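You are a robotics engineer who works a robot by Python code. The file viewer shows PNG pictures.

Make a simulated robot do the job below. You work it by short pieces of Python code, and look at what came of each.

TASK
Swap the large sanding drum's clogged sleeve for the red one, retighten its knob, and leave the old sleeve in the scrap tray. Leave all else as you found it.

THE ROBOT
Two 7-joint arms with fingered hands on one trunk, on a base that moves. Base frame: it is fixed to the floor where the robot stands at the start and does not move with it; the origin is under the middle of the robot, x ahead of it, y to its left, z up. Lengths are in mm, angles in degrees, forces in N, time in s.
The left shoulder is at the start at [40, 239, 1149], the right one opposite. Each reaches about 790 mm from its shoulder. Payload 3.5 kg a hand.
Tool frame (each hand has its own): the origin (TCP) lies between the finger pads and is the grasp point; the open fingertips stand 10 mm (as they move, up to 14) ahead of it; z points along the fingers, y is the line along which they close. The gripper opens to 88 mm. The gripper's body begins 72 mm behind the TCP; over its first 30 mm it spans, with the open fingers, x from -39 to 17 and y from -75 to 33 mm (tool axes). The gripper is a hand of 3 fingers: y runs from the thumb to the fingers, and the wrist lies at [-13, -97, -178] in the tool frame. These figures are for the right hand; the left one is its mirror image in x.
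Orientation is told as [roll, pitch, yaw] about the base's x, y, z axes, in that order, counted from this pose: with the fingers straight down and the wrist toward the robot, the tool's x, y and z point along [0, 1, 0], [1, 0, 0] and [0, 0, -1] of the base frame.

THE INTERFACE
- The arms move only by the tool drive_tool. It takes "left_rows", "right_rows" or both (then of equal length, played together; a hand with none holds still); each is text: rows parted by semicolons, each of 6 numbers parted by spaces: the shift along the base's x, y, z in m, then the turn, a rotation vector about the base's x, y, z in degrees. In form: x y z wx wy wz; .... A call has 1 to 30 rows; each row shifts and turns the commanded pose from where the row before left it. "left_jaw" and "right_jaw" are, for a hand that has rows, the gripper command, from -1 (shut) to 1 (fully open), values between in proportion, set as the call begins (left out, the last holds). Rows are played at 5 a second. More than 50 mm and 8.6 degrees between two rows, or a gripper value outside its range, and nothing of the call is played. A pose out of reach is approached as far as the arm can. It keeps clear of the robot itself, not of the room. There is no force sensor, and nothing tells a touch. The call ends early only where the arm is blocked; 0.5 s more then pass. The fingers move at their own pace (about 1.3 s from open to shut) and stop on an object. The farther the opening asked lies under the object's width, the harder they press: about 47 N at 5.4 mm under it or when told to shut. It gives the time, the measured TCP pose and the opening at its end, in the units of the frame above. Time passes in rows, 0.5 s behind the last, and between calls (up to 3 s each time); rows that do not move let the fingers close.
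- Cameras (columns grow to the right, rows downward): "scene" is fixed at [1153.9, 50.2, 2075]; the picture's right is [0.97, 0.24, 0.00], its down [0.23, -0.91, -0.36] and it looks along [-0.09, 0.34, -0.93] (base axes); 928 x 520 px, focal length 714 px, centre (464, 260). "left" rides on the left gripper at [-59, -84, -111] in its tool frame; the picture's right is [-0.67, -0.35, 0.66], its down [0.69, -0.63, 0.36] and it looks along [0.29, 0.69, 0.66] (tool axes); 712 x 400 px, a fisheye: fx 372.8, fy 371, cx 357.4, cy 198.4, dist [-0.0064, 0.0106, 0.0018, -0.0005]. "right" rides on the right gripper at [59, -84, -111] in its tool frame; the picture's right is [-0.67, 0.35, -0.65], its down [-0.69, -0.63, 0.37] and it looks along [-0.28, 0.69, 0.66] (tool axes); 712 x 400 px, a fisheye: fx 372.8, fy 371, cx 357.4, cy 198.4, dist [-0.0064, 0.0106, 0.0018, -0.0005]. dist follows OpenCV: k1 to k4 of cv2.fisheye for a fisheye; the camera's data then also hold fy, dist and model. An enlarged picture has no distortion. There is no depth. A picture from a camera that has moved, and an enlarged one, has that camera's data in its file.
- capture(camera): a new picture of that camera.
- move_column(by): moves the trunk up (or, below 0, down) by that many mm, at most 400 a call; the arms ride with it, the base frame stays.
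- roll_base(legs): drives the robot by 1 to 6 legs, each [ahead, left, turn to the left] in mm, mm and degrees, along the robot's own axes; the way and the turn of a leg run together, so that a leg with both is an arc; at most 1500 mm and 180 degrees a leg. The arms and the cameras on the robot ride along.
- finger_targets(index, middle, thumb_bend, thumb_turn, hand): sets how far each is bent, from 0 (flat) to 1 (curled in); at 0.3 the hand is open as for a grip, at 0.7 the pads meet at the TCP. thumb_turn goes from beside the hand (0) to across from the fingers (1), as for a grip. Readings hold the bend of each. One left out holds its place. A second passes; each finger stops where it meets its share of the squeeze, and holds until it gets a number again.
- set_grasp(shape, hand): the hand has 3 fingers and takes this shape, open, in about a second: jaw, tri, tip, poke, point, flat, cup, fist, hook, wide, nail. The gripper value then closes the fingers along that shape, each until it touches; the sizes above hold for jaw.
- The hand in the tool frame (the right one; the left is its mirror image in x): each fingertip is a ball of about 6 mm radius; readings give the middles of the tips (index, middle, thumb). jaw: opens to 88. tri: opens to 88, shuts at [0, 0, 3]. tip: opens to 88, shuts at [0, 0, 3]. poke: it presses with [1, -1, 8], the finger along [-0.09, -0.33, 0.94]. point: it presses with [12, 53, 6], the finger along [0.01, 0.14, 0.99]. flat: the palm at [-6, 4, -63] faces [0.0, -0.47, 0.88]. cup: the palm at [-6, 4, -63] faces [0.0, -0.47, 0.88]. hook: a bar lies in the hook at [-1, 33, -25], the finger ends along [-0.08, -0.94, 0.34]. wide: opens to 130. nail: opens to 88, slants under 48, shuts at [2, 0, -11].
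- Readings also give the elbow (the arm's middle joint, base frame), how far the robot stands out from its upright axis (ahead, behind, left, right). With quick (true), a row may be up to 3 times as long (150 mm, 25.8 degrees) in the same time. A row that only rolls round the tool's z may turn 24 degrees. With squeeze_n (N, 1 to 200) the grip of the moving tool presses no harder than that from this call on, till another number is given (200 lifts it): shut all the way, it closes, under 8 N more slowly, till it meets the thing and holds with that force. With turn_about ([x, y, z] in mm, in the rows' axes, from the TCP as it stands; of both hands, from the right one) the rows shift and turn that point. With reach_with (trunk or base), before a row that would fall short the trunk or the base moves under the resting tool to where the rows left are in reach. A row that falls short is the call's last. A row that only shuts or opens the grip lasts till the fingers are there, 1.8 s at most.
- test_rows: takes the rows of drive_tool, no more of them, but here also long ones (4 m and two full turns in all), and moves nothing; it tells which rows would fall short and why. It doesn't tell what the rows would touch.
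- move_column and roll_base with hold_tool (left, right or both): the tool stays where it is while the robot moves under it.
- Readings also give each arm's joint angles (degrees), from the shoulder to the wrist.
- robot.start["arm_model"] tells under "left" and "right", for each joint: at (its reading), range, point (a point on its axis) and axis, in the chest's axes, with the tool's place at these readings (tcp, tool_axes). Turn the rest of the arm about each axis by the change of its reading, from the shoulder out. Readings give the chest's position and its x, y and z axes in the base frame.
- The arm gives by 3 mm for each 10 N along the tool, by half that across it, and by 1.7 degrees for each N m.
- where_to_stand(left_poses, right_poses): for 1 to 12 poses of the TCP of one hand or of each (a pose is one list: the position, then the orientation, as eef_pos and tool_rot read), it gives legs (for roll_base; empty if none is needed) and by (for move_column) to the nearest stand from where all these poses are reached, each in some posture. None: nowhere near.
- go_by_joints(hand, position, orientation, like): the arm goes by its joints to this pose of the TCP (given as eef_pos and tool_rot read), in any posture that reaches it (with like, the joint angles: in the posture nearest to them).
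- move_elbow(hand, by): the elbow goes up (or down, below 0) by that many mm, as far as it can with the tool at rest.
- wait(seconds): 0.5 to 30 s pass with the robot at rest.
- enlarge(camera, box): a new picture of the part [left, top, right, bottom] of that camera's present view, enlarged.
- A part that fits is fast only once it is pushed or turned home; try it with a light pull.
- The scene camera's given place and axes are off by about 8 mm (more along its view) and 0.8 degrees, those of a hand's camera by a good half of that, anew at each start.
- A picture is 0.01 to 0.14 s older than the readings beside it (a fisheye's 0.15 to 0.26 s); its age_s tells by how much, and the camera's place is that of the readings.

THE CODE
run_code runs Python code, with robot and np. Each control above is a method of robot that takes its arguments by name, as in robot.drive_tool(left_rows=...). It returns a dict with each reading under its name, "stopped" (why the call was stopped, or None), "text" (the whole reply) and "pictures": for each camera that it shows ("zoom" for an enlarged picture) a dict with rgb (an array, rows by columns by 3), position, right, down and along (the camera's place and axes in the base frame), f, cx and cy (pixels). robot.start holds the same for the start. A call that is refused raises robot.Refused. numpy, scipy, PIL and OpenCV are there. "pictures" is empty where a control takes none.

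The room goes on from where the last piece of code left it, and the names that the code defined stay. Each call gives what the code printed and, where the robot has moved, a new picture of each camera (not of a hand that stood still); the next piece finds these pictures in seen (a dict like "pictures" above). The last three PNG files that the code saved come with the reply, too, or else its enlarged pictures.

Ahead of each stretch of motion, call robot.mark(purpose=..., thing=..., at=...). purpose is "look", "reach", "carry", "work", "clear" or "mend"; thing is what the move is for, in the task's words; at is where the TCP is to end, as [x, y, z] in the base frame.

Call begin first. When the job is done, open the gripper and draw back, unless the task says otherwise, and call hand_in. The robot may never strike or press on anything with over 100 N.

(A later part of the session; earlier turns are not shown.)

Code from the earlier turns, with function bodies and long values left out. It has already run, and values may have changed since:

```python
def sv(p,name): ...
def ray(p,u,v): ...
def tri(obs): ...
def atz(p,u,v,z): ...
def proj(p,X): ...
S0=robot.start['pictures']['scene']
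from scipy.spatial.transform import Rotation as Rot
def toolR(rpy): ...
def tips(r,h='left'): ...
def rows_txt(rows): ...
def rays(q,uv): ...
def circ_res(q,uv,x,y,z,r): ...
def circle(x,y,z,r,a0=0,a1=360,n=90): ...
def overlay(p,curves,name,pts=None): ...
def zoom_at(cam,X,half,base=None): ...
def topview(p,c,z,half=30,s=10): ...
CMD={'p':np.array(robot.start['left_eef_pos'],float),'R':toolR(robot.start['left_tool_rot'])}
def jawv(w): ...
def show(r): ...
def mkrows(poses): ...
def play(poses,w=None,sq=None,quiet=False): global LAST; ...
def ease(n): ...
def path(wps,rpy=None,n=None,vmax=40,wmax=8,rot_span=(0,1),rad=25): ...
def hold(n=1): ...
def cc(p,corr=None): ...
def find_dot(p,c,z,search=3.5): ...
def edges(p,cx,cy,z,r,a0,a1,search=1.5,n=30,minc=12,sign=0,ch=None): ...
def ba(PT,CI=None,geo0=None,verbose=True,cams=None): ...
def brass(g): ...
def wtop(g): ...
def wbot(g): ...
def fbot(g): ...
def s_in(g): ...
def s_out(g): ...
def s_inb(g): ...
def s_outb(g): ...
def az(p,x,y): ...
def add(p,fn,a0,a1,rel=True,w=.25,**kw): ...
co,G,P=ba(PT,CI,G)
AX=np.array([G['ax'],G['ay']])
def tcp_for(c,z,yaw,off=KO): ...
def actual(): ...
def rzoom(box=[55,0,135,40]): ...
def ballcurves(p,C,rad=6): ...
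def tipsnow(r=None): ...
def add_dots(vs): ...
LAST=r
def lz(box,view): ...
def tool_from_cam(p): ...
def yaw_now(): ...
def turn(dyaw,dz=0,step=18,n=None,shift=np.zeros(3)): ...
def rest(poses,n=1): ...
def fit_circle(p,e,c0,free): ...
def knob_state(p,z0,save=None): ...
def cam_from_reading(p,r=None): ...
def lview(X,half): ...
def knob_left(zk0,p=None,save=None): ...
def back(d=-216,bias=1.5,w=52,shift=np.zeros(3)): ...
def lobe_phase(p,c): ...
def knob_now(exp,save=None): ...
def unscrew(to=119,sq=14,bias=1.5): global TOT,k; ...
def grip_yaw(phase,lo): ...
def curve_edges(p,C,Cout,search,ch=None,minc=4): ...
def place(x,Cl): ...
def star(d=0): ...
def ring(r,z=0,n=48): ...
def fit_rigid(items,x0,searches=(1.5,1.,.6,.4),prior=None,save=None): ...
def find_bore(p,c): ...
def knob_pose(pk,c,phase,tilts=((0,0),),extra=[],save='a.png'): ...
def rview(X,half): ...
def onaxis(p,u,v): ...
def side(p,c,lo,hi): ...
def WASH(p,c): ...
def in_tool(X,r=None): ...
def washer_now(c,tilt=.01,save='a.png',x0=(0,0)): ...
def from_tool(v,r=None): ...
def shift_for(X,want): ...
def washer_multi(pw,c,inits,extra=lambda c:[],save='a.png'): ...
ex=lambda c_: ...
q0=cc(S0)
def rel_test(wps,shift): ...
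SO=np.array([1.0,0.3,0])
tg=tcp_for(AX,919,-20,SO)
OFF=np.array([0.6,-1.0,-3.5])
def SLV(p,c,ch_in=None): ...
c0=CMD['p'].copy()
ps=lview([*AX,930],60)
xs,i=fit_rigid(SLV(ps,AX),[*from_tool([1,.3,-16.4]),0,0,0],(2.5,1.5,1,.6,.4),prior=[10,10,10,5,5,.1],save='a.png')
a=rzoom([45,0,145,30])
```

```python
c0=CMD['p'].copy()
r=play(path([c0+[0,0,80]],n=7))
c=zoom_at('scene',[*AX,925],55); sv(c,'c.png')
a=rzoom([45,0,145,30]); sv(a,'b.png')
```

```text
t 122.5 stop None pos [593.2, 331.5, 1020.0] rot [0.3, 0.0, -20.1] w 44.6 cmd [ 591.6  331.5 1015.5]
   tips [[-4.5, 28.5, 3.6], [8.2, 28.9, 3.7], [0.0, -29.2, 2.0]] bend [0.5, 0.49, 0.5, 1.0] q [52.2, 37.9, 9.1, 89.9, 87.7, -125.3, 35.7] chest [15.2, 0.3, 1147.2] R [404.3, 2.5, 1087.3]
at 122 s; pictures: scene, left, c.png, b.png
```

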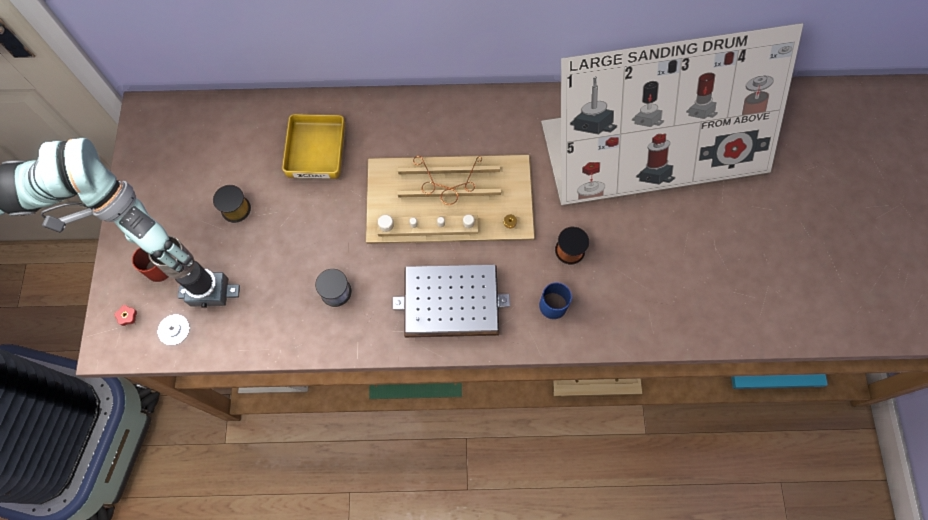

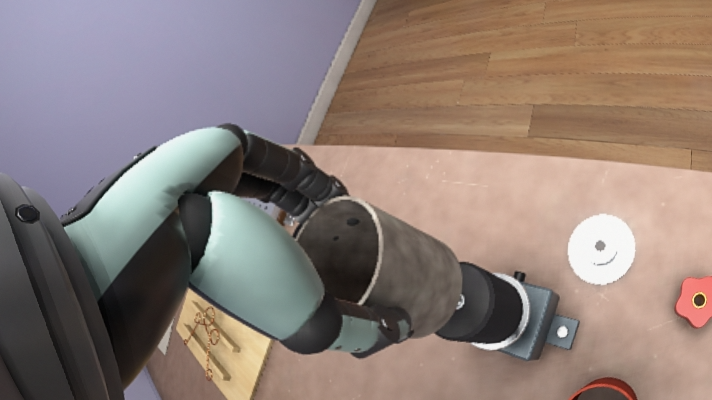

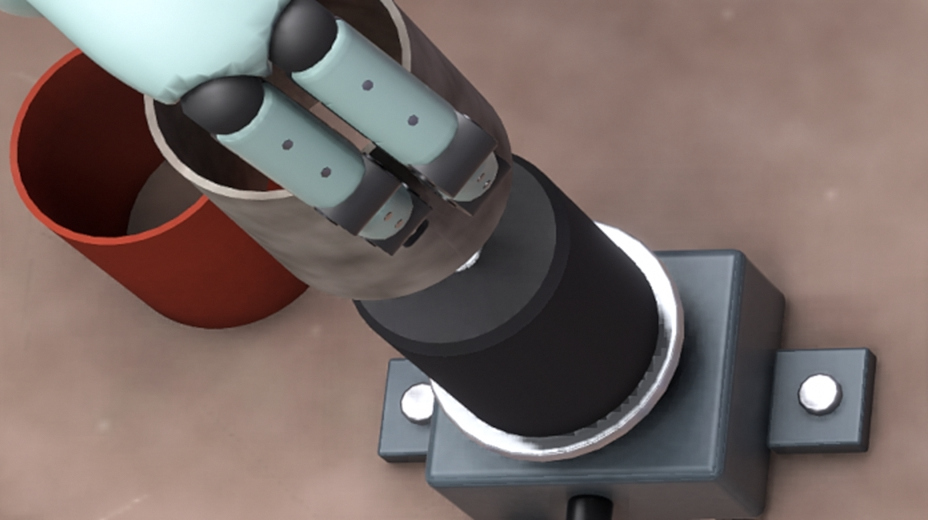

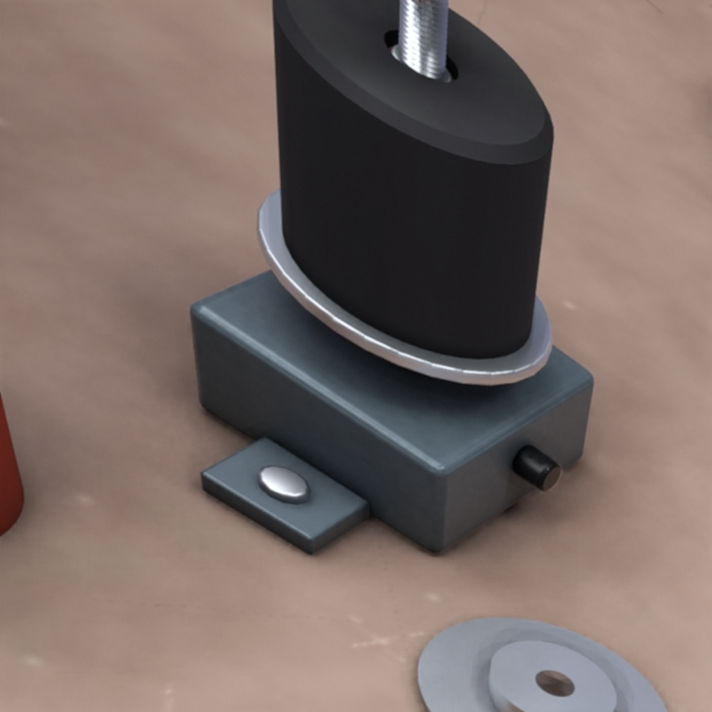

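```python
robot.mark(purpose='carry',thing="the clogged sleeve, to the scrap tray",at=[690,650,866])
before=LAST
r=robot.roll_base(legs=[[60,40,0]]); LAST=r
print(r['text'])
dxy=np.array(r['robot x, y, heading'])-np.array(before['robot x, y, heading']); print(dxy)
```

```text
time: 124.1
left_eef_pos: [654.0, 372.5, 1018.6]
left_tool_rot: [0.1, 0.0, -19.9]
left_width: 44.8
left_shape: jaw
left_bend: [0.5, 0.49, 0.5, 1.0]
left_fingertips: [[-3.8, 28.7, 3.3], [8.2, 28.9, 3.7], [-0.2, -30.4, 1.8]]
left_joint angles: [52.1, 37.9, 9.1, 90.2, 87.9, -125.5, 36.0]
left_elbow: [350.5, 428.5, 1006.4]
right_eef_pos: [467.9, 43.7, 1087.6]
right_tool_rot: [-0.2, 0.2, 0.1]
right_width: 87.5
right_shape: jaw
right_bend: [0.3, 0.3, 0.3, 0.97]
right_fingertips: [[5.6, 48.7, 1.8], [-8.8, 50.0, 3.0], [0.3, -49.5, 1.1]]
right_joint angles: [118.6, 43.7, -76.9, 122.3, -137.3, 110.2, -110.6]
right_elbow: [400.8, -252.3, 1297.5]
trunk travel left (down, up): [-224.0, 230.0]
robot x, y, heading: [60.6, 38.8, 0.0]
stands out: [651.0, 258.0, 456.0, 351.0]
chest position: [79.7, 41.4, 1148.0]
chest axes: [[0.9894, 0.0016, -0.1451], [-0.0018, 1.0, -0.0018], [0.1451, 0.002, 0.9894]]
[60.1 38.1  0.1]
at 124 s; pictures: scene, right, left
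```

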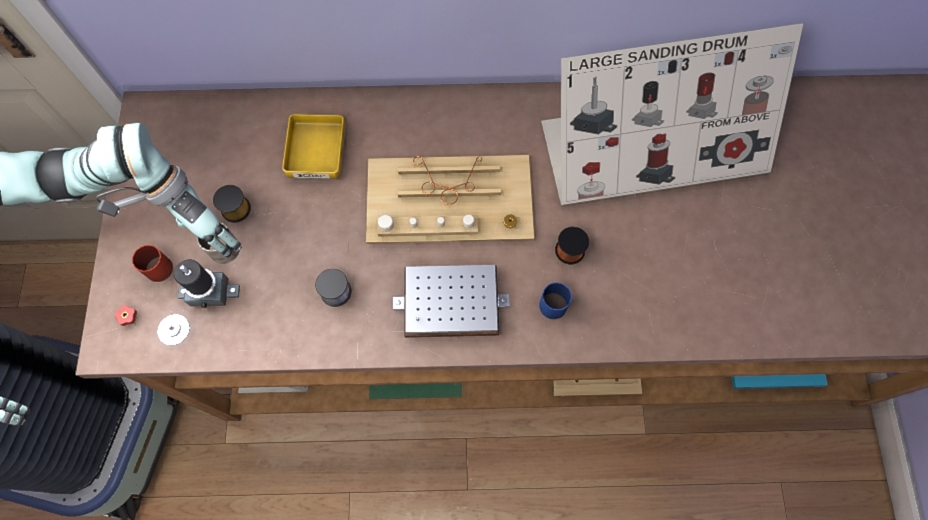

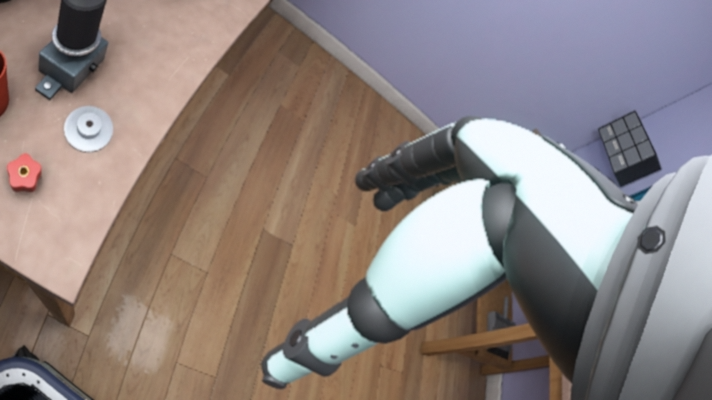

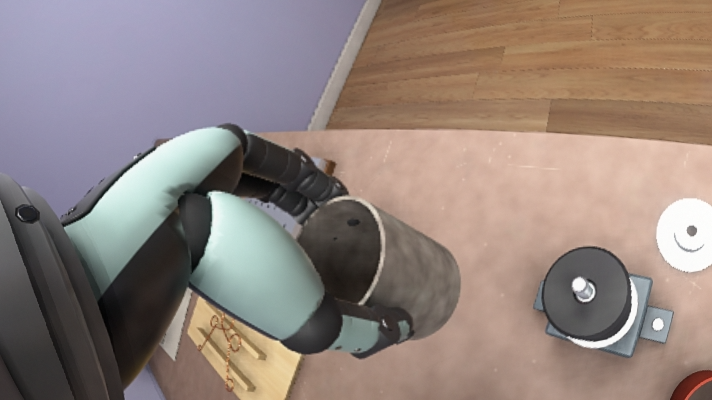

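```python
CMD['p']=CMD['p']+[61,40,0]; CMD['R']=Rot.from_euler('z',0.1,degrees=True).as_matrix()@CMD['R']
poses=rest(path([[686,600,975],[690,652,935],[690,652,866]],[0,0,28],n=13,rot_span=(0,.8),rad=40))
print(robot.test_rows(left_rows=rows_txt(mkrows(poses)))['text'])
r=play(poses)
c=zoom_at('scene',[690,660,850],80); sv(c,'c.png')
ps=lview(from_tool([0,0,25]),70); 
overlay(ps,[circle(*from_tool([1.3,.2,42]),25.6),circle(*from_tool([1.3,.2,-16.3]),25.6)],'a.png');
```

```text
every row is in reach
left fingertips at the last pose, as now bent (base frame): [[716.0, 662.0, 866.0], [711.0, 674.0, 866.0], [663.0, 639.0, 867.0]]
t 127.8 stop None pos [690.8, 653.5, 869.3] rot [0.4, 0.2, 27.7] w 44.8 cmd [690. 652. 866.]
   tips [[-5.5, 26.6, 2.7], [8.2, 28.9, 3.7], [0.3, -31.0, 1.8]] bend [0.5, 0.49, 0.49, 1.0] q [60.3, 48.7, 8.5, 25.3, 45.1, -64.4, 14.5] chest [77.5, 41.4, 1146.3] R [466.1, 43.1, 1087.7]
at 128 s; pictures: scene, left, c.png, a.png
```

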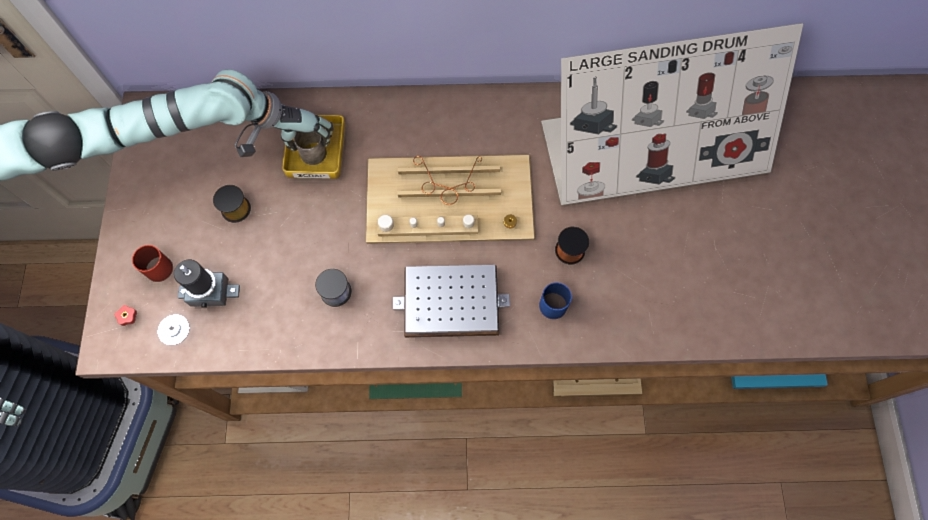

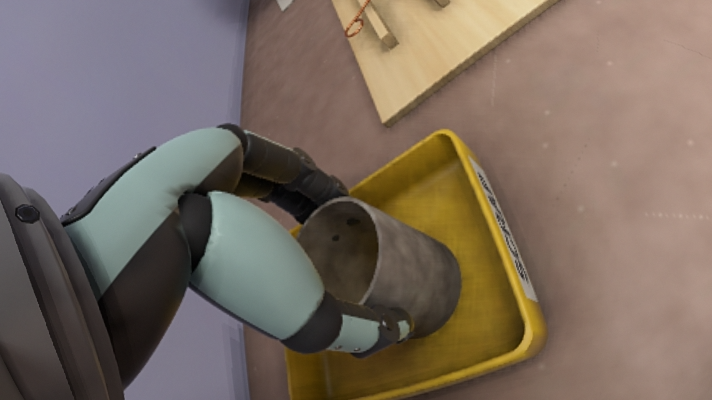

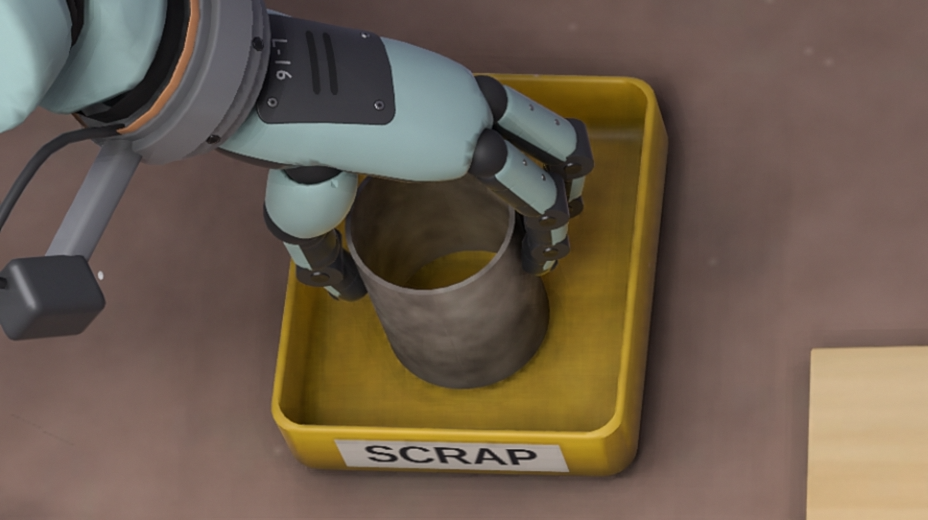

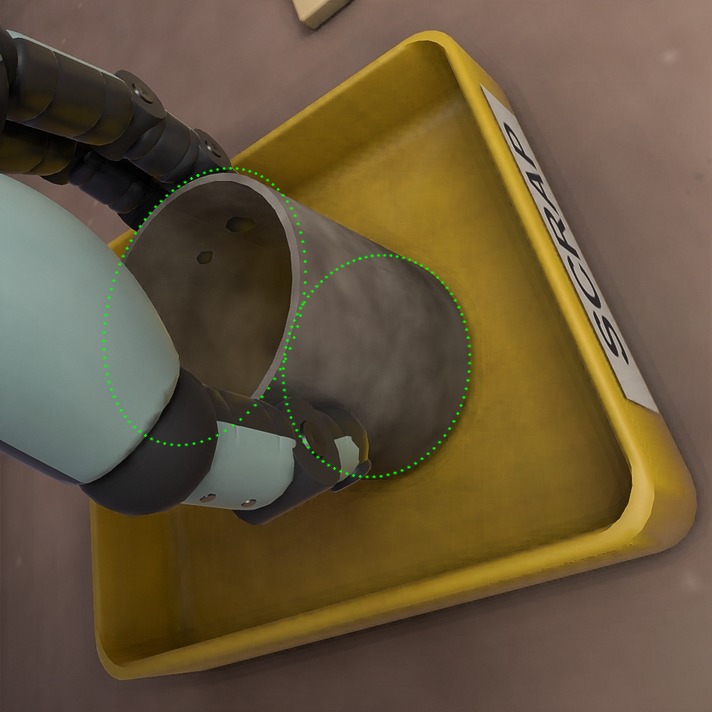

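```python
r=play(path([CMD['p']+[0,0,-4.2]],n=2),quiet=True)
robot.mark(purpose='clear',thing="the clogged sleeve",at=[690,652,920])
r=play(hold(1),w=70)
RS=np.array([G['sx'],G['sy']])
tg=tcp_for(RS,865,-20,SO); OFF=np.array([0.5,-0.8,-3.2])
robot.mark(purpose='reach',thing="the red sleeve",at=[float(v) for v in tg.round(1)])
poses=rest(path([[690,652,935],[520,450,965],[tg[0]+.5,tg[1]-.8,930],tg+OFF],[0,0,-20],n=16,rot_span=(.15,.85),rad=35))
print(robot.test_rows(left_rows=rows_txt(mkrows(poses)))['text'])
r=play(poses)
def RSLV(p,c):
    return [(p,ring(25.65,0,120),ring(26.5,0,120),None,side(p,c,95,180)),(p,ring(24.0,0,120),ring(25,0,120),[1,0,0],None),(p,ring(25.65,-58.2,120),ring(26.5,-58.2,120),[.3,.7,.7],side(p,c,0,75))]
ps=lview([*RS,860],55)
xs,i=fit_rigid(RSLV(ps,RS),[*RS,880,0,0,0],(3,2.5,1.5,1,.6,.4),prior=[10,10,10,.01,.01,.1],save='a.png'); print(xs.round(1),i,in_tool(xs).round(1))
c=zoom_at('scene',[690,660,850],80); sv(c,'c.png')
```

```text
t 129.9 stop None pos [691.0, 654.0, 865.9] rot [0.4, 0.3, 27.8] w 69.5 cmd [690.  652.  861.8]
   tips [[-5.4, 41.4, 3.0], [8.6, 40.8, 3.7], [0.7, -42.6, 2.9]] bend [0.39, 0.38, 0.39, 0.99] q [59.7, 48.6, 8.6, 25.4, 45.1, -64.0, 14.3] chest [78.4, 42.5, 1146.7] R [466.1, 43.1, 1087.8]
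every row is in reach
left fingertips at the last pose, as now bent (base frame): [[518.0, 334.0, 862.0], [522.0, 347.0, 862.0], [441.0, 367.0, 862.0]]
t 134.3 stop None pos [482.2, 352.1, 867.5] rot [0.2, -0.1, -20.1] w 69.5 cmd [481.3 351.8 861.8]
   tips [[-5.4, 41.4, 3.0], [8.6, 40.8, 3.7], [0.3, -42.1, 1.0]] bend [0.38, 0.38, 0.38, 0.99] q [10.5, 28.0, 14.0, 126.6, 78.5, -114.3, 30.6] chest [76.6, 41.1, 1146.1] R [466.0, 43.0, 1087.7]
[481.  353.3 881.2   0.1  -0.1   0. ] {'n': 147, 'inl': 146, 'med': 0.016} [  0.8  -1.5 -13.7]
at 134 s; pictures: scene, left, a.png, c.png
```

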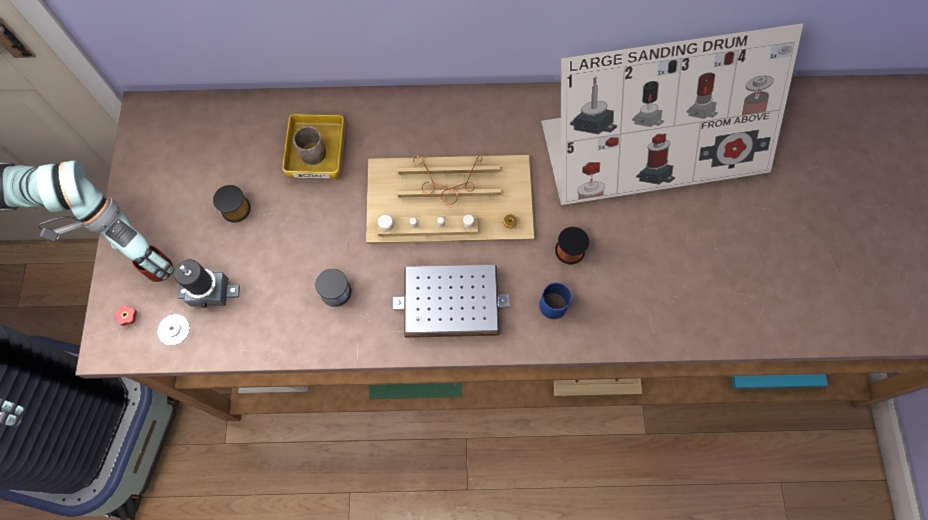

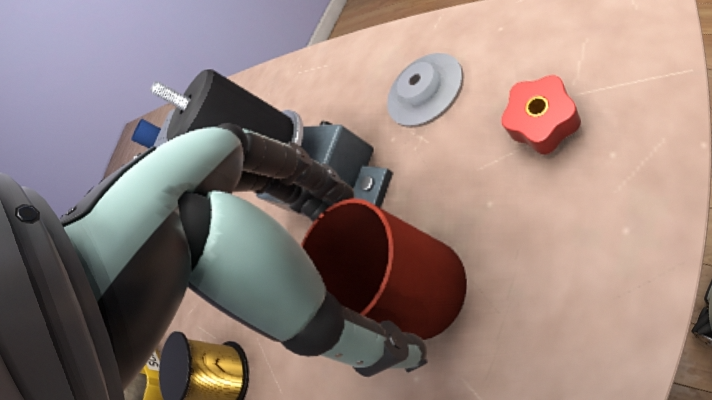

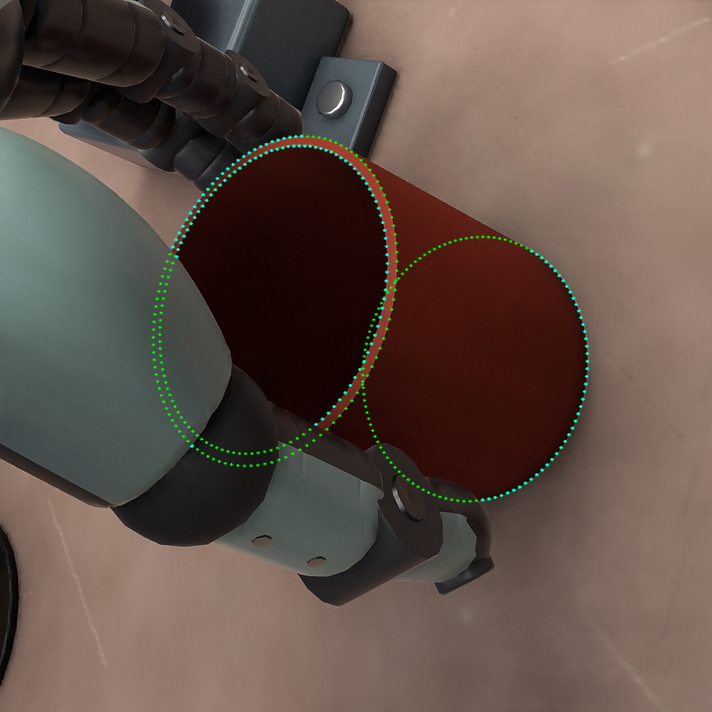

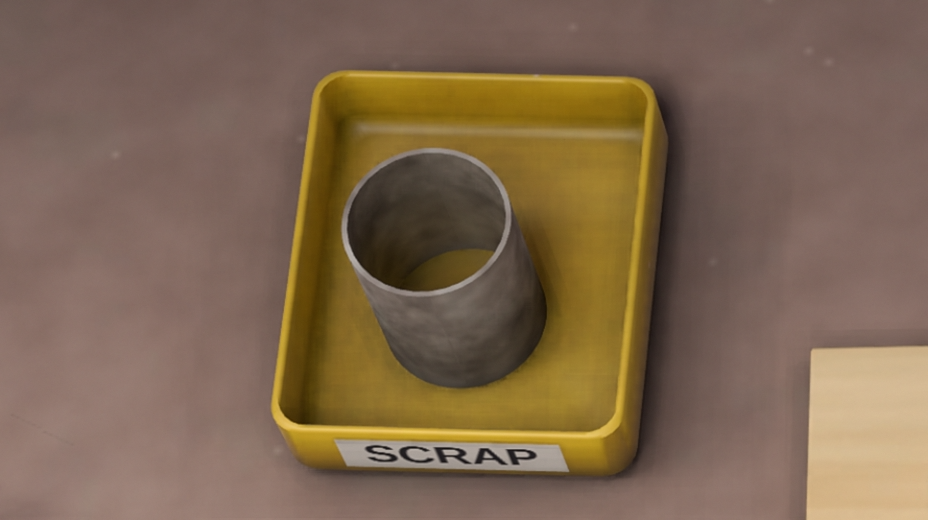

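```python
r=play(path([CMD['p']+[-1.5,0,-2]],n=1),w=56,quiet=True)
r=play(hold(2),w=44,sq=16)
ps=lview([*RS,860],55)
xs,i=fit_rigid(RSLV(ps,RS),[*from_tool([1.3,0,-15.5]),0,0,0],(3,2.5,1.5,1,.6,.4),prior=[10,10,10,5,5,.1]); print(xs.round(1),i,in_tool(xs).round(1))
ST=in_tool(xs)
assert i['inl']>100 and abs(ST[2]+15.5)<3
tg=tcp_for(AX,934.5+7+58.2+ST[2],-20,np.array([ST[0],ST[1],0])); OFF=np.array([0.3,-0.5,-4])
robot.mark(purpose='carry',thing="the red sleeve, onto the drum",at=[float(tg[0].round(1)),float(tg[1].round(1)),919])
c0=CMD['p'].copy()
r=play(rest(path([c0+[0,0,70],[510,346,1018],[tg[0]+.3,tg[1]-.5,1016],tg+OFF],n=12,rad=28)))
print(tg)
ps=lview([*AX,950],65)
xs,i=fit_rigid(RSLV(ps,from_tool(ST)),[*from_tool(ST),0,0,0],(3,2.5,1.5,1,.6,.4),prior=[10,10,10,5,5,.1],save='a.png'); print(xs.round(1),i,in_tool(xs).round(1))
c=zoom_at('scene',[*AX,935],55); sv(c,'c.png')
a=rzoom([30,0,130,40]); sv(a,'b.png')
```

```text
t 136.2 stop None pos [480.8, 352.1, 865.2] rot [0.2, -0.1, -20.1] w 43.8 cmd [479.8 351.8 859.8]
   tips [[-5.5, 28.4, 2.8], [10.7, 29.8, 2.7], [0.6, -28.3, 3.0]] bend [0.5, 0.49, 0.51, 1.0] q [10.0, 27.8, 14.1, 126.9, 78.3, -114.0, 30.2] chest [76.6, 41.1, 1146.1] R [466.0, 43.0, 1087.7]
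[482.  352.7 880.5   0.4  -0.1   0. ] {'n': 147, 'inl': 146, 'med': 0.017} [  1.1   1.  -15.3]
t 139.3 stop None pos [587.8, 331.6, 985.2] rot [0.2, -0.1, -20.1] w 44.7 cmd [588.8 332.1 980.4]
   tips [[-5.5, 28.4, 2.8], [9.1, 29.1, 2.9], [0.0, -29.4, 2.1]] bend [0.5, 0.49, 0.51, 1.0] q [39.7, 41.0, 4.1, 109.9, 91.6, -123.1, 48.1] chest [77.2, 41.2, 1146.4] R [466.1, 43.0, 1087.7]
[588.48381997 332.58288384 984.35851485]
[ 588.9  332.9 1000.5   -0.2    0.8   -0. ] {'n': 114, 'inl': 111, 'med': 0.009} [  1.7   0.6 -15.3]
at 139 s; pictures: scene, left, a.png, c.png, b.png
```

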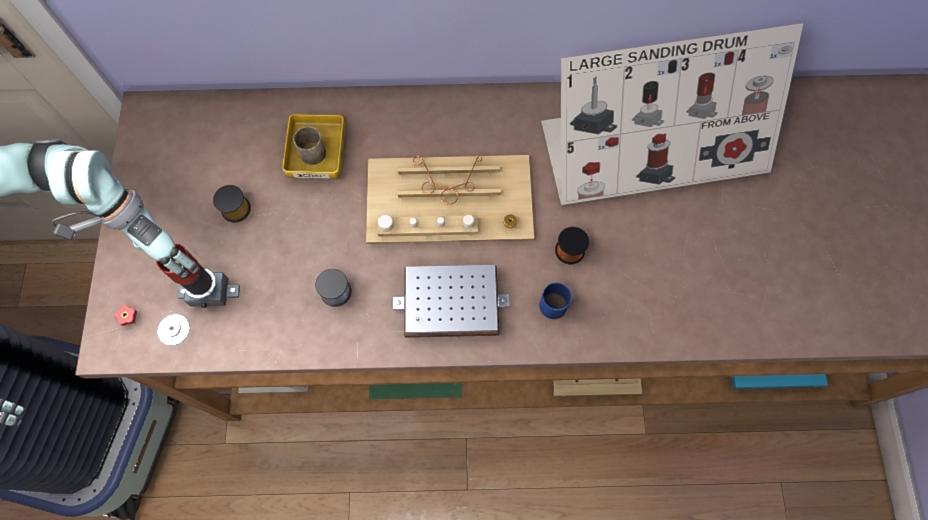

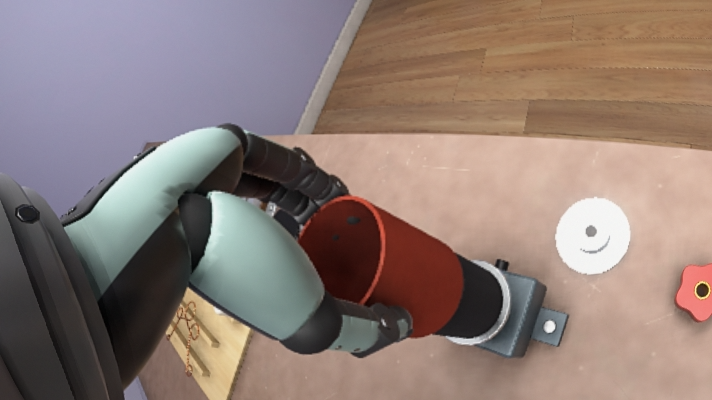

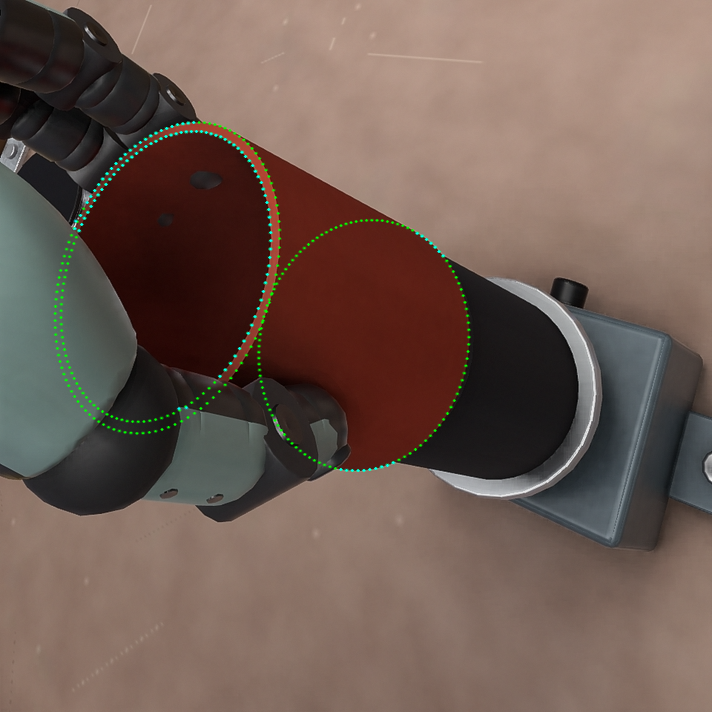

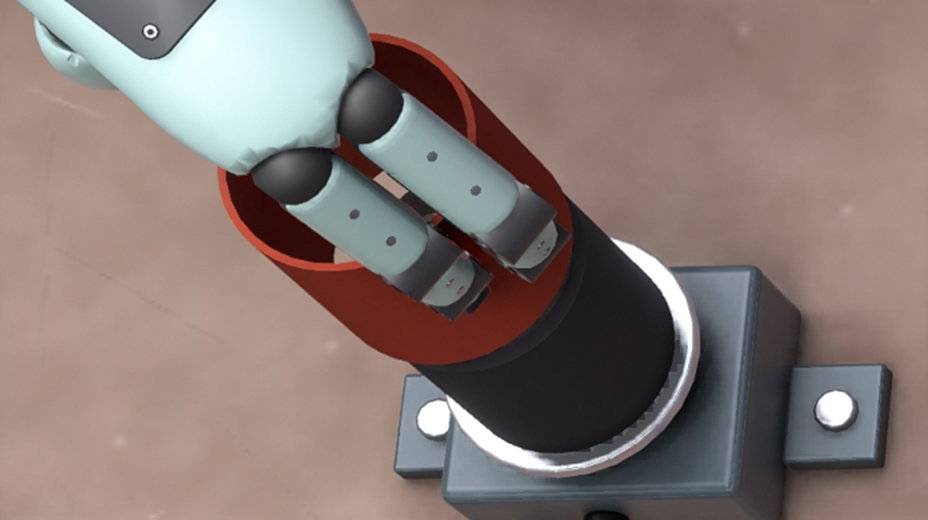

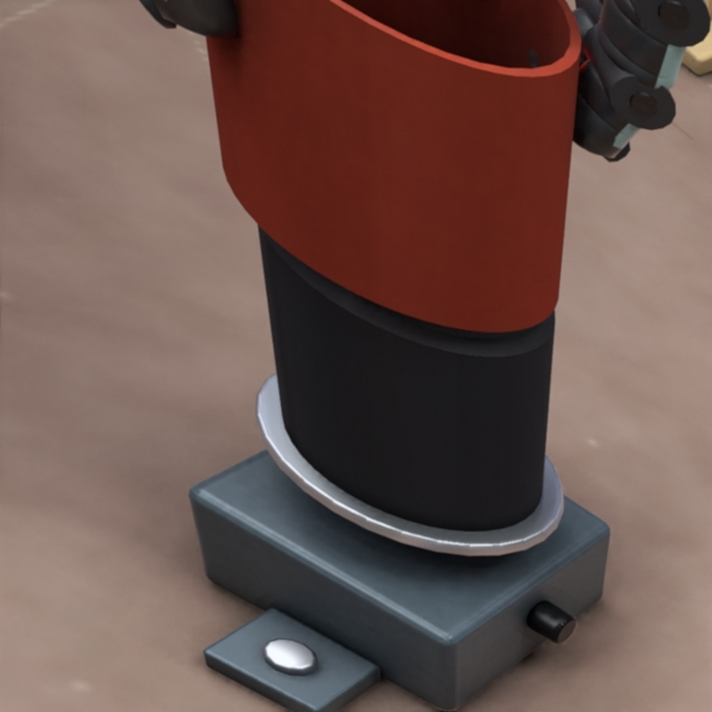

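```python
def FIX(p):
    return [(p,ring(27.6,874.5-876.5,120),ring(28.5,874.5-876.5,120),[-.6,-.6,-.6],side(p,AX,0,80)),(p,ring(DR[0],DR[1],120),ring(DR[0]+1,DR[1],120),[.6,.6,.6],side(p,AX,0,80))]
cb=np.array([*AX,876.,23.5]); a0=az(c,*AX)
for s in (1.5,.6):
    e=edges(c,*cb,a0-85,a0+85,search=s,ch=[.6,.6,.6],n=60); cb,rms=fit_circle(c,e,cb,[0,1,3])
print('drum bottom',cb.round(2),rms)
DR=[cb[3],0.]
def register(p,items=None,los=.5,save=None):
    x,i=fit_rigid(items or FIX(p),[*AX,876.5,0,0,0],(3,2,1.5,1,.6,.4),prior=[los,los,los,.001,.001,.001],save=save)
    q=dict(p); q['position']=np.array(p['position'])-(x[:3]-[*AX,876.5]); print('  reg',p['cam'],(x[:3]-[*AX,876.5]).round(2),i); return q
pl,pr,pc=register(ps,save='a.png'),register(a,los=.1),register(c,los=.1)
def RS2(p,c_): return [(p,ring(25.65,-58.2,120),ring(26.5,-58.2,120),[-1,0.3,0.3],side(p,c_,0,55))]+RSLV(p,c_)
for name,items in (('left',RS2(pl,xs)),('scene+right',RS2(pc,xs)+RS2(pr,xs)),('all',RS2(pl,xs)+RS2(pc,xs)+RS2(pr,xs))):
    x,i=fit_rigid(items,xs,(3,2,1.5,1,.6,.4),prior=[10,10,10,5,5,.1],save='b.png'); print(name,x.round(2),i,'bottom',place(x,np.array([[0,0,-58.2]]))[0].round(2),'axis',AX.round(2))
```

```text
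drum bottom [590.35 333.01 876.    23.63] 0.04684372928302316
  reg left [ 0.78 -0.59 -0.06] {'n': 90, 'inl': 62, 'med': 0.063}
  reg right [ 0.69 -0.01 -2.29] {'n': 62, 'inl': 53, 'med': 0.051}
  reg scene [ 0.83 -0.34 -0.02] {'n': 79, 'inl': 54, 'med': 0.061}
left [ 588.09  333.52 1000.58   -0.21    0.81    0.  ] {'n': 149, 'inl': 147, 'med': 0.008} bottom [587.26 333.31 942.38] axis [589.75 333.25]
scene+right [588.43 333.83 999.89  -0.58   0.98  -0.  ] {'n': 219, 'inl': 191, 'med': 0.067} bottom [587.43 333.24 941.7 ] axis [589.75 333.25]
all [588.47 333.78 999.97  -0.48   0.92  -0.  ] {'n': 366, 'inl': 268, 'med': 0.097} bottom [587.53 333.29 941.78] axis [589.75 333.25]
at 139 s; pictures: a.png
```

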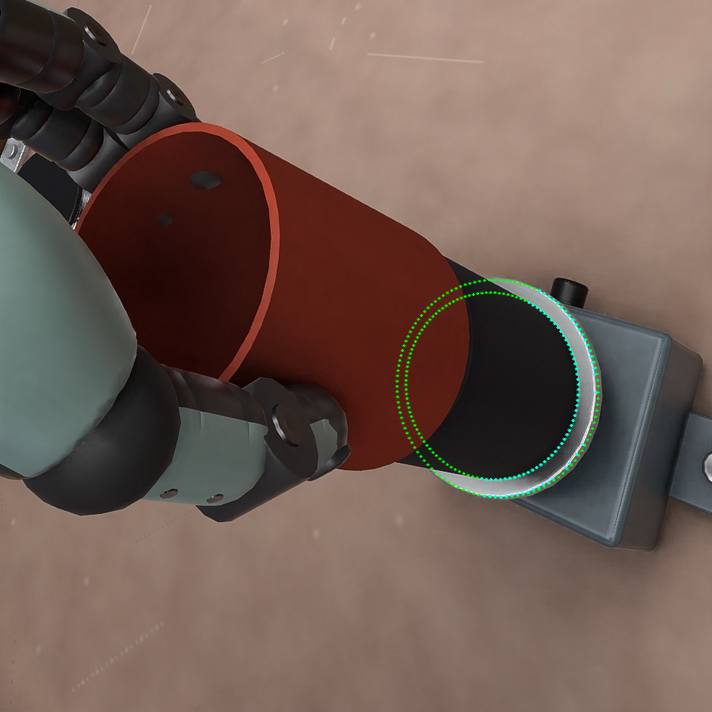

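```python
c0=CMD['p'].copy(); R1=Rot.from_rotvec(np.radians([0.3,-0.7,0])).as_matrix()@CMD['R']
r=play(rest([(c0+np.array([1.8,-0.2,-d]),R1) for d in (2,5,9,13,17)]))
ps=lview([*AX,940],65); pl=register(ps)
x0=from_tool([1.7,.6,-15.3])
xs,i=fit_rigid(RS2(pl,x0),[*x0,0,0,0],(3,2.5,1.5,1,.6,.4),prior=[10,10,10,5,5,.1],save='a.png'); print(xs.round(1),i,'bottom',place(xs,np.array([[0,0,-58.2]]))[0].round(2))
a=rzoom([30,0,130,40]); sv(a,'b.png')
```

```text
t 141.0 stop None pos [589.9, 331.6, 967.0] rot [0.9, -0.2, -20.1] w 44.7 cmd [590.6 331.9 963.4]
   tips [[-5.5, 28.4, 2.8], [9.1, 29.1, 2.9], [0.0, -29.4, 2.1]] bend [0.5, 0.49, 0.5, 1.0] q [37.9, 39.0, 4.1, 109.6, 87.1, -120.4, 44.3] chest [76.9, 41.2, 1146.4] R [465.9, 43.0, 1087.7]
  reg left [-0.71 -0.78 -0.74] {'n': 94, 'inl': 66, 'med': 0.065}
[591.7 334.5 983.1  -1.8   1.3   0. ] {'n': 146, 'inl': 141, 'med': 0.017} bottom [590.38 332.73 924.98]
at 141 s; pictures: scene, left, a.png, b.png
```

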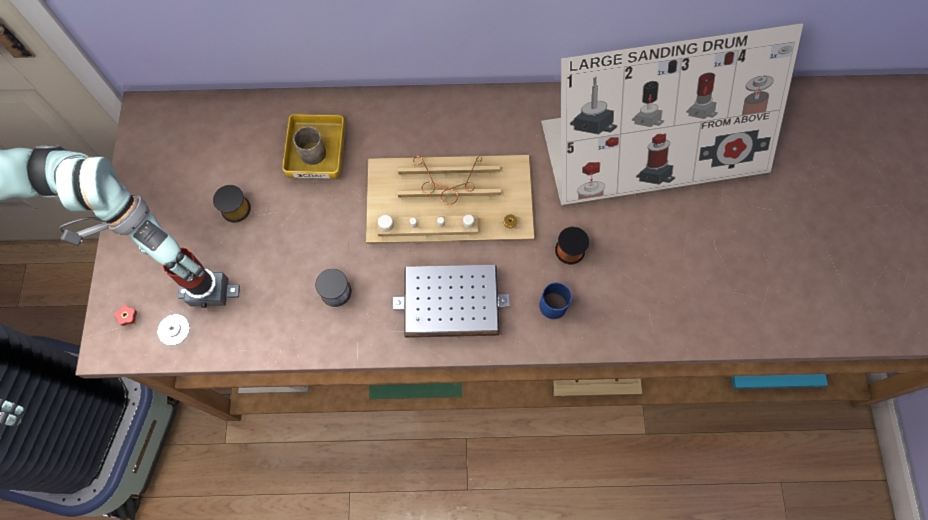

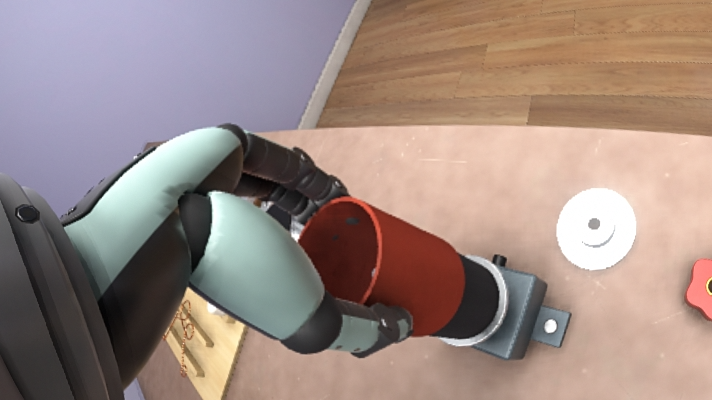

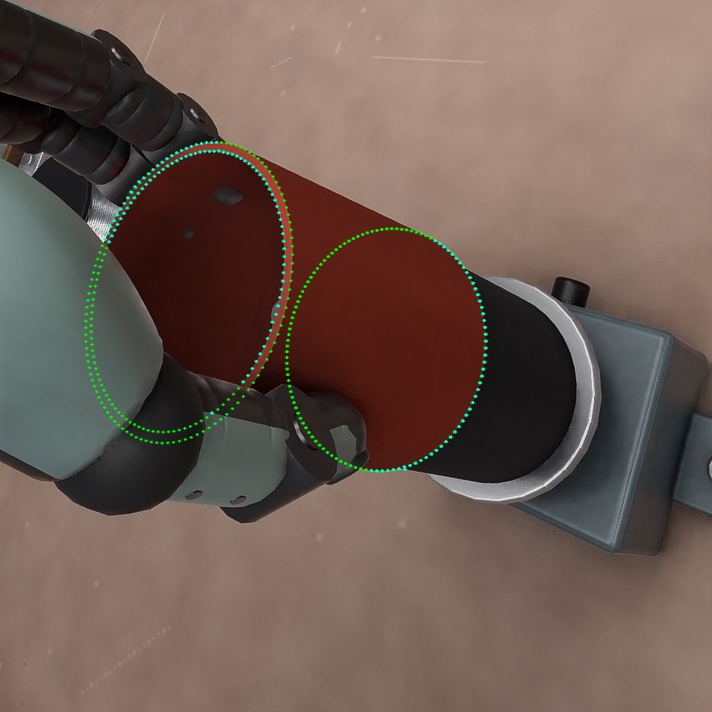

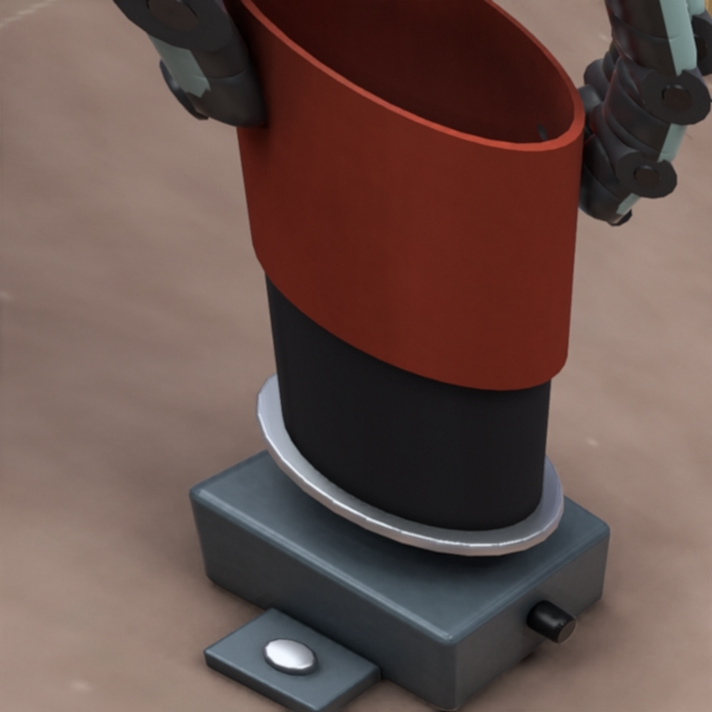

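```python
c0=CMD['p'].copy()
r=play(rest(path([c0+[-1.0,-0.4,-12],c0+[-1.0,-0.4,-49.8]],n=7,rad=4)))
ps=lview([*AX,910],60); 
x0=from_tool([1.7,.6,-15.3])
xs,i=fit_rigid(RS2(ps,x0),[*x0,0,0,0],(3,2.5,1.5,1,.6,.4),prior=[10,10,10,5,5,.1]); print(xs.round(1),i,in_tool(xs).round(1)); sv(ps,'a.png')
a=rzoom([30,0,130,40]); sv(a,'b.png')
```

```text
t 143.0 stop None pos [589.3, 331.8, 918.2] rot [0.9, -0.5, -20.1] w 45.1 cmd [589.6 331.5 913.6]
   tips [[-5.5, 28.4, 2.8], [9.1, 29.7, 3.1], [-0.1, -29.6, 3.5]] bend [0.5, 0.49, 0.5, 1.0] q [31.9, 33.3, 5.2, 108.8, 77.9, -113.9, 35.4] chest [76.1, 39.2, 1148.3] R [465.7, 43.4, 1086.6]
[588.2 332.9 935.5  -1.4   0.3  -0. ] {'n': 144, 'inl': 108, 'med': 0.086} [  1.   -1.3 -17.3]
at 143 s; pictures: scene, left, a.png, b.png
```

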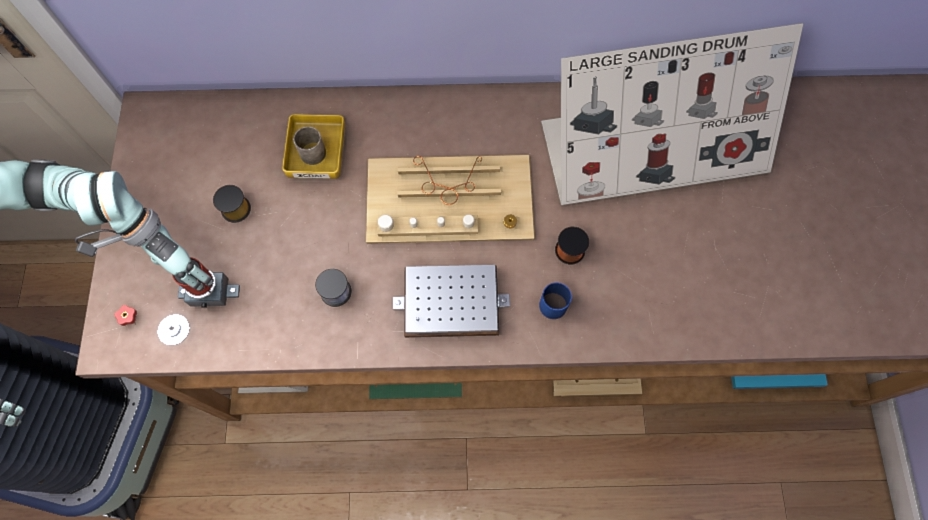

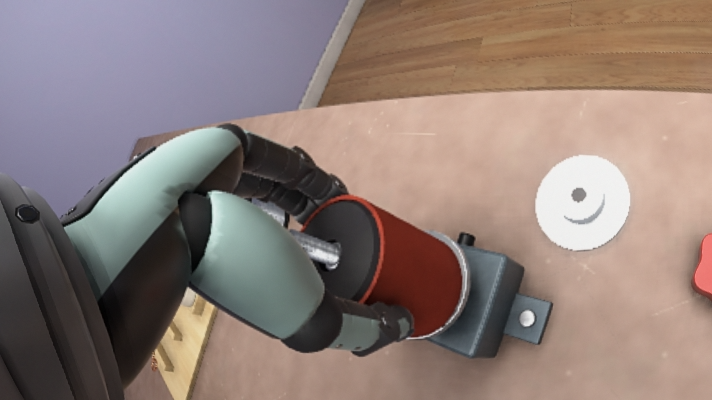

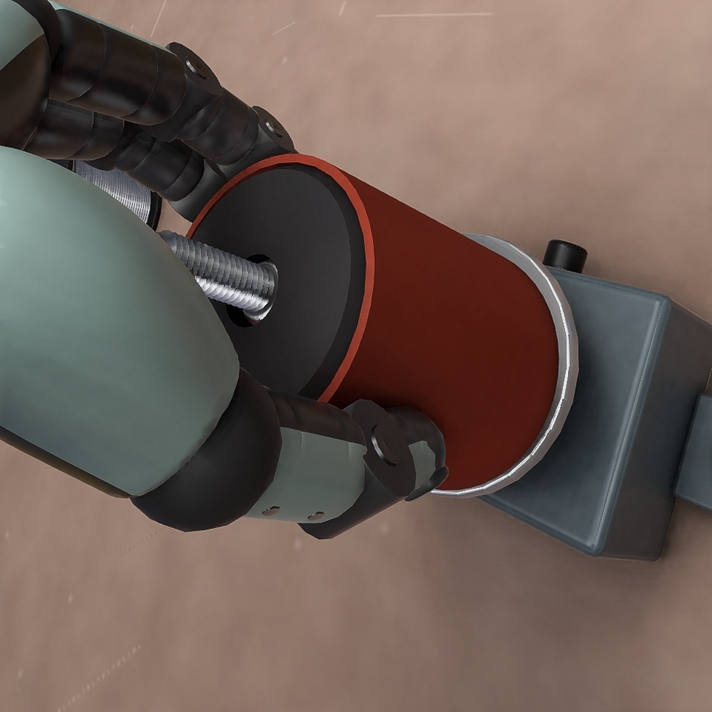

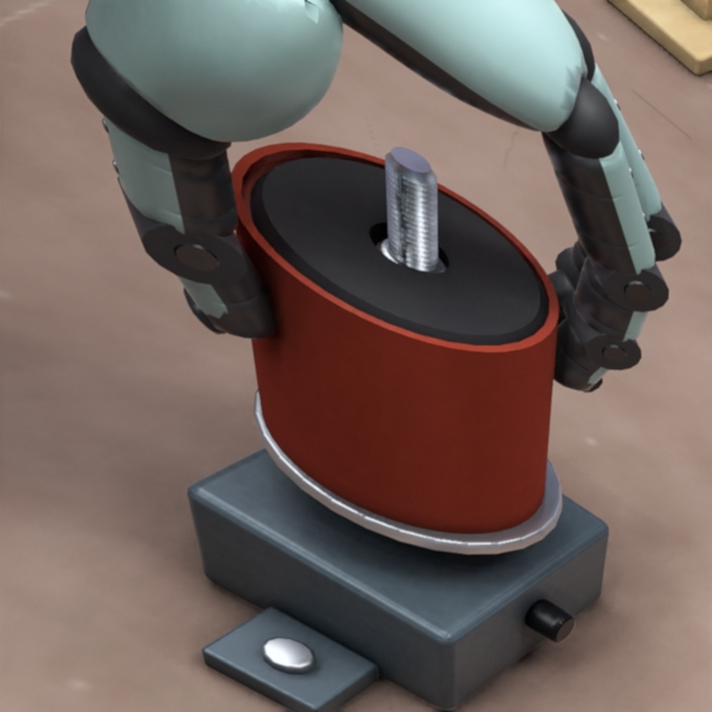

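```python
cs=zoom_at('scene',[552,249,826],45)
def WASH2(p,c): return [(p,ring(28.25,0,120),ring(29,0,120),None,side(p,c,88,180)),(p,ring(28.25,-3,120),ring(29,-3,120),None,side(p,c,0,70))]
pl=lview([552,249,826],45)
xw,i=fit_rigid(WASH2(cs,[552,249]),[552,249,824,0,0,0],(3,2,1.5,1,.6,.4),prior=[10,10,.01,.01,.01,.1]); print(xw.round(1),i)
xw2,i=fit_rigid(WASH(pl,[552,249]),xw,(3,2,1.5,1,.6,.4),prior=[10,10,1,.01,.01,.1]); print(xw2.round(1),i)
WP=xw[:2].copy()
robot.mark(purpose='clear',thing="the red sleeve",at=[589,332,975])
r=play(hold(1),w=64,quiet=True)
c0=CMD['p'].copy()
tg=tcp_for(WP,824.6+14,-20,np.array([1.5,0,0])); OFF=np.array([1.0,-0.3,-4.5])
poses=path([c0+[0,0,58],[tg[0]+3,tg[1]+8,965],[tg[0]+1,tg[1]-.3,890],tg+OFF],[0,0,-20],n=13,rad=28)
r=play(poses[:4],quiet=True)
robot.mark(purpose='reach',thing="the washer",at=[float(tg[0].round(1)),float(tg[1].round(1)),834.5])
r=play(rest(poses[4:]),w=36)
xw,i=washer_now([*WP,824.6]); print(xw.round(1),i,in_tool(xw).round(1))
c=zoom_at('scene',[*AX,925],45); sv(c,'c.png')
```

```text
[552.2 250.4 824.   -0.   -3.1  -0. ] {'n': 107, 'inl': 91, 'med': 0.09}
[557.1 247.6 818.1  -0.   -3.1   0. ] {'n': 96, 'inl': 66, 'med': 0.121}
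t 147.6 stop None pos [552.3, 249.7, 837.0] rot [0.3, -0.1, -20.1] w 36.3 cmd [552.7 248.6 834.1]
   tips [[-4.9, 24.8, 2.7], [8.7, 23.9, 3.9], [-0.9, -25.1, 2.6]] bend [0.54, 0.54, 0.53, 1.0] q [23.3, 26.5, -8.2, 114.9, 60.3, -102.4, 38.4] chest [76.2, 40.5, 1146.5] R [465.4, 42.0, 1087.2]
[556.6 248.7 817.9   0.    0.   -0. ] {'n': 88, 'inl': 65, 'med': 0.099} [ 0.4  4.4 19.1]
at 148 s; pictures: scene, left, a.png, c.png
```

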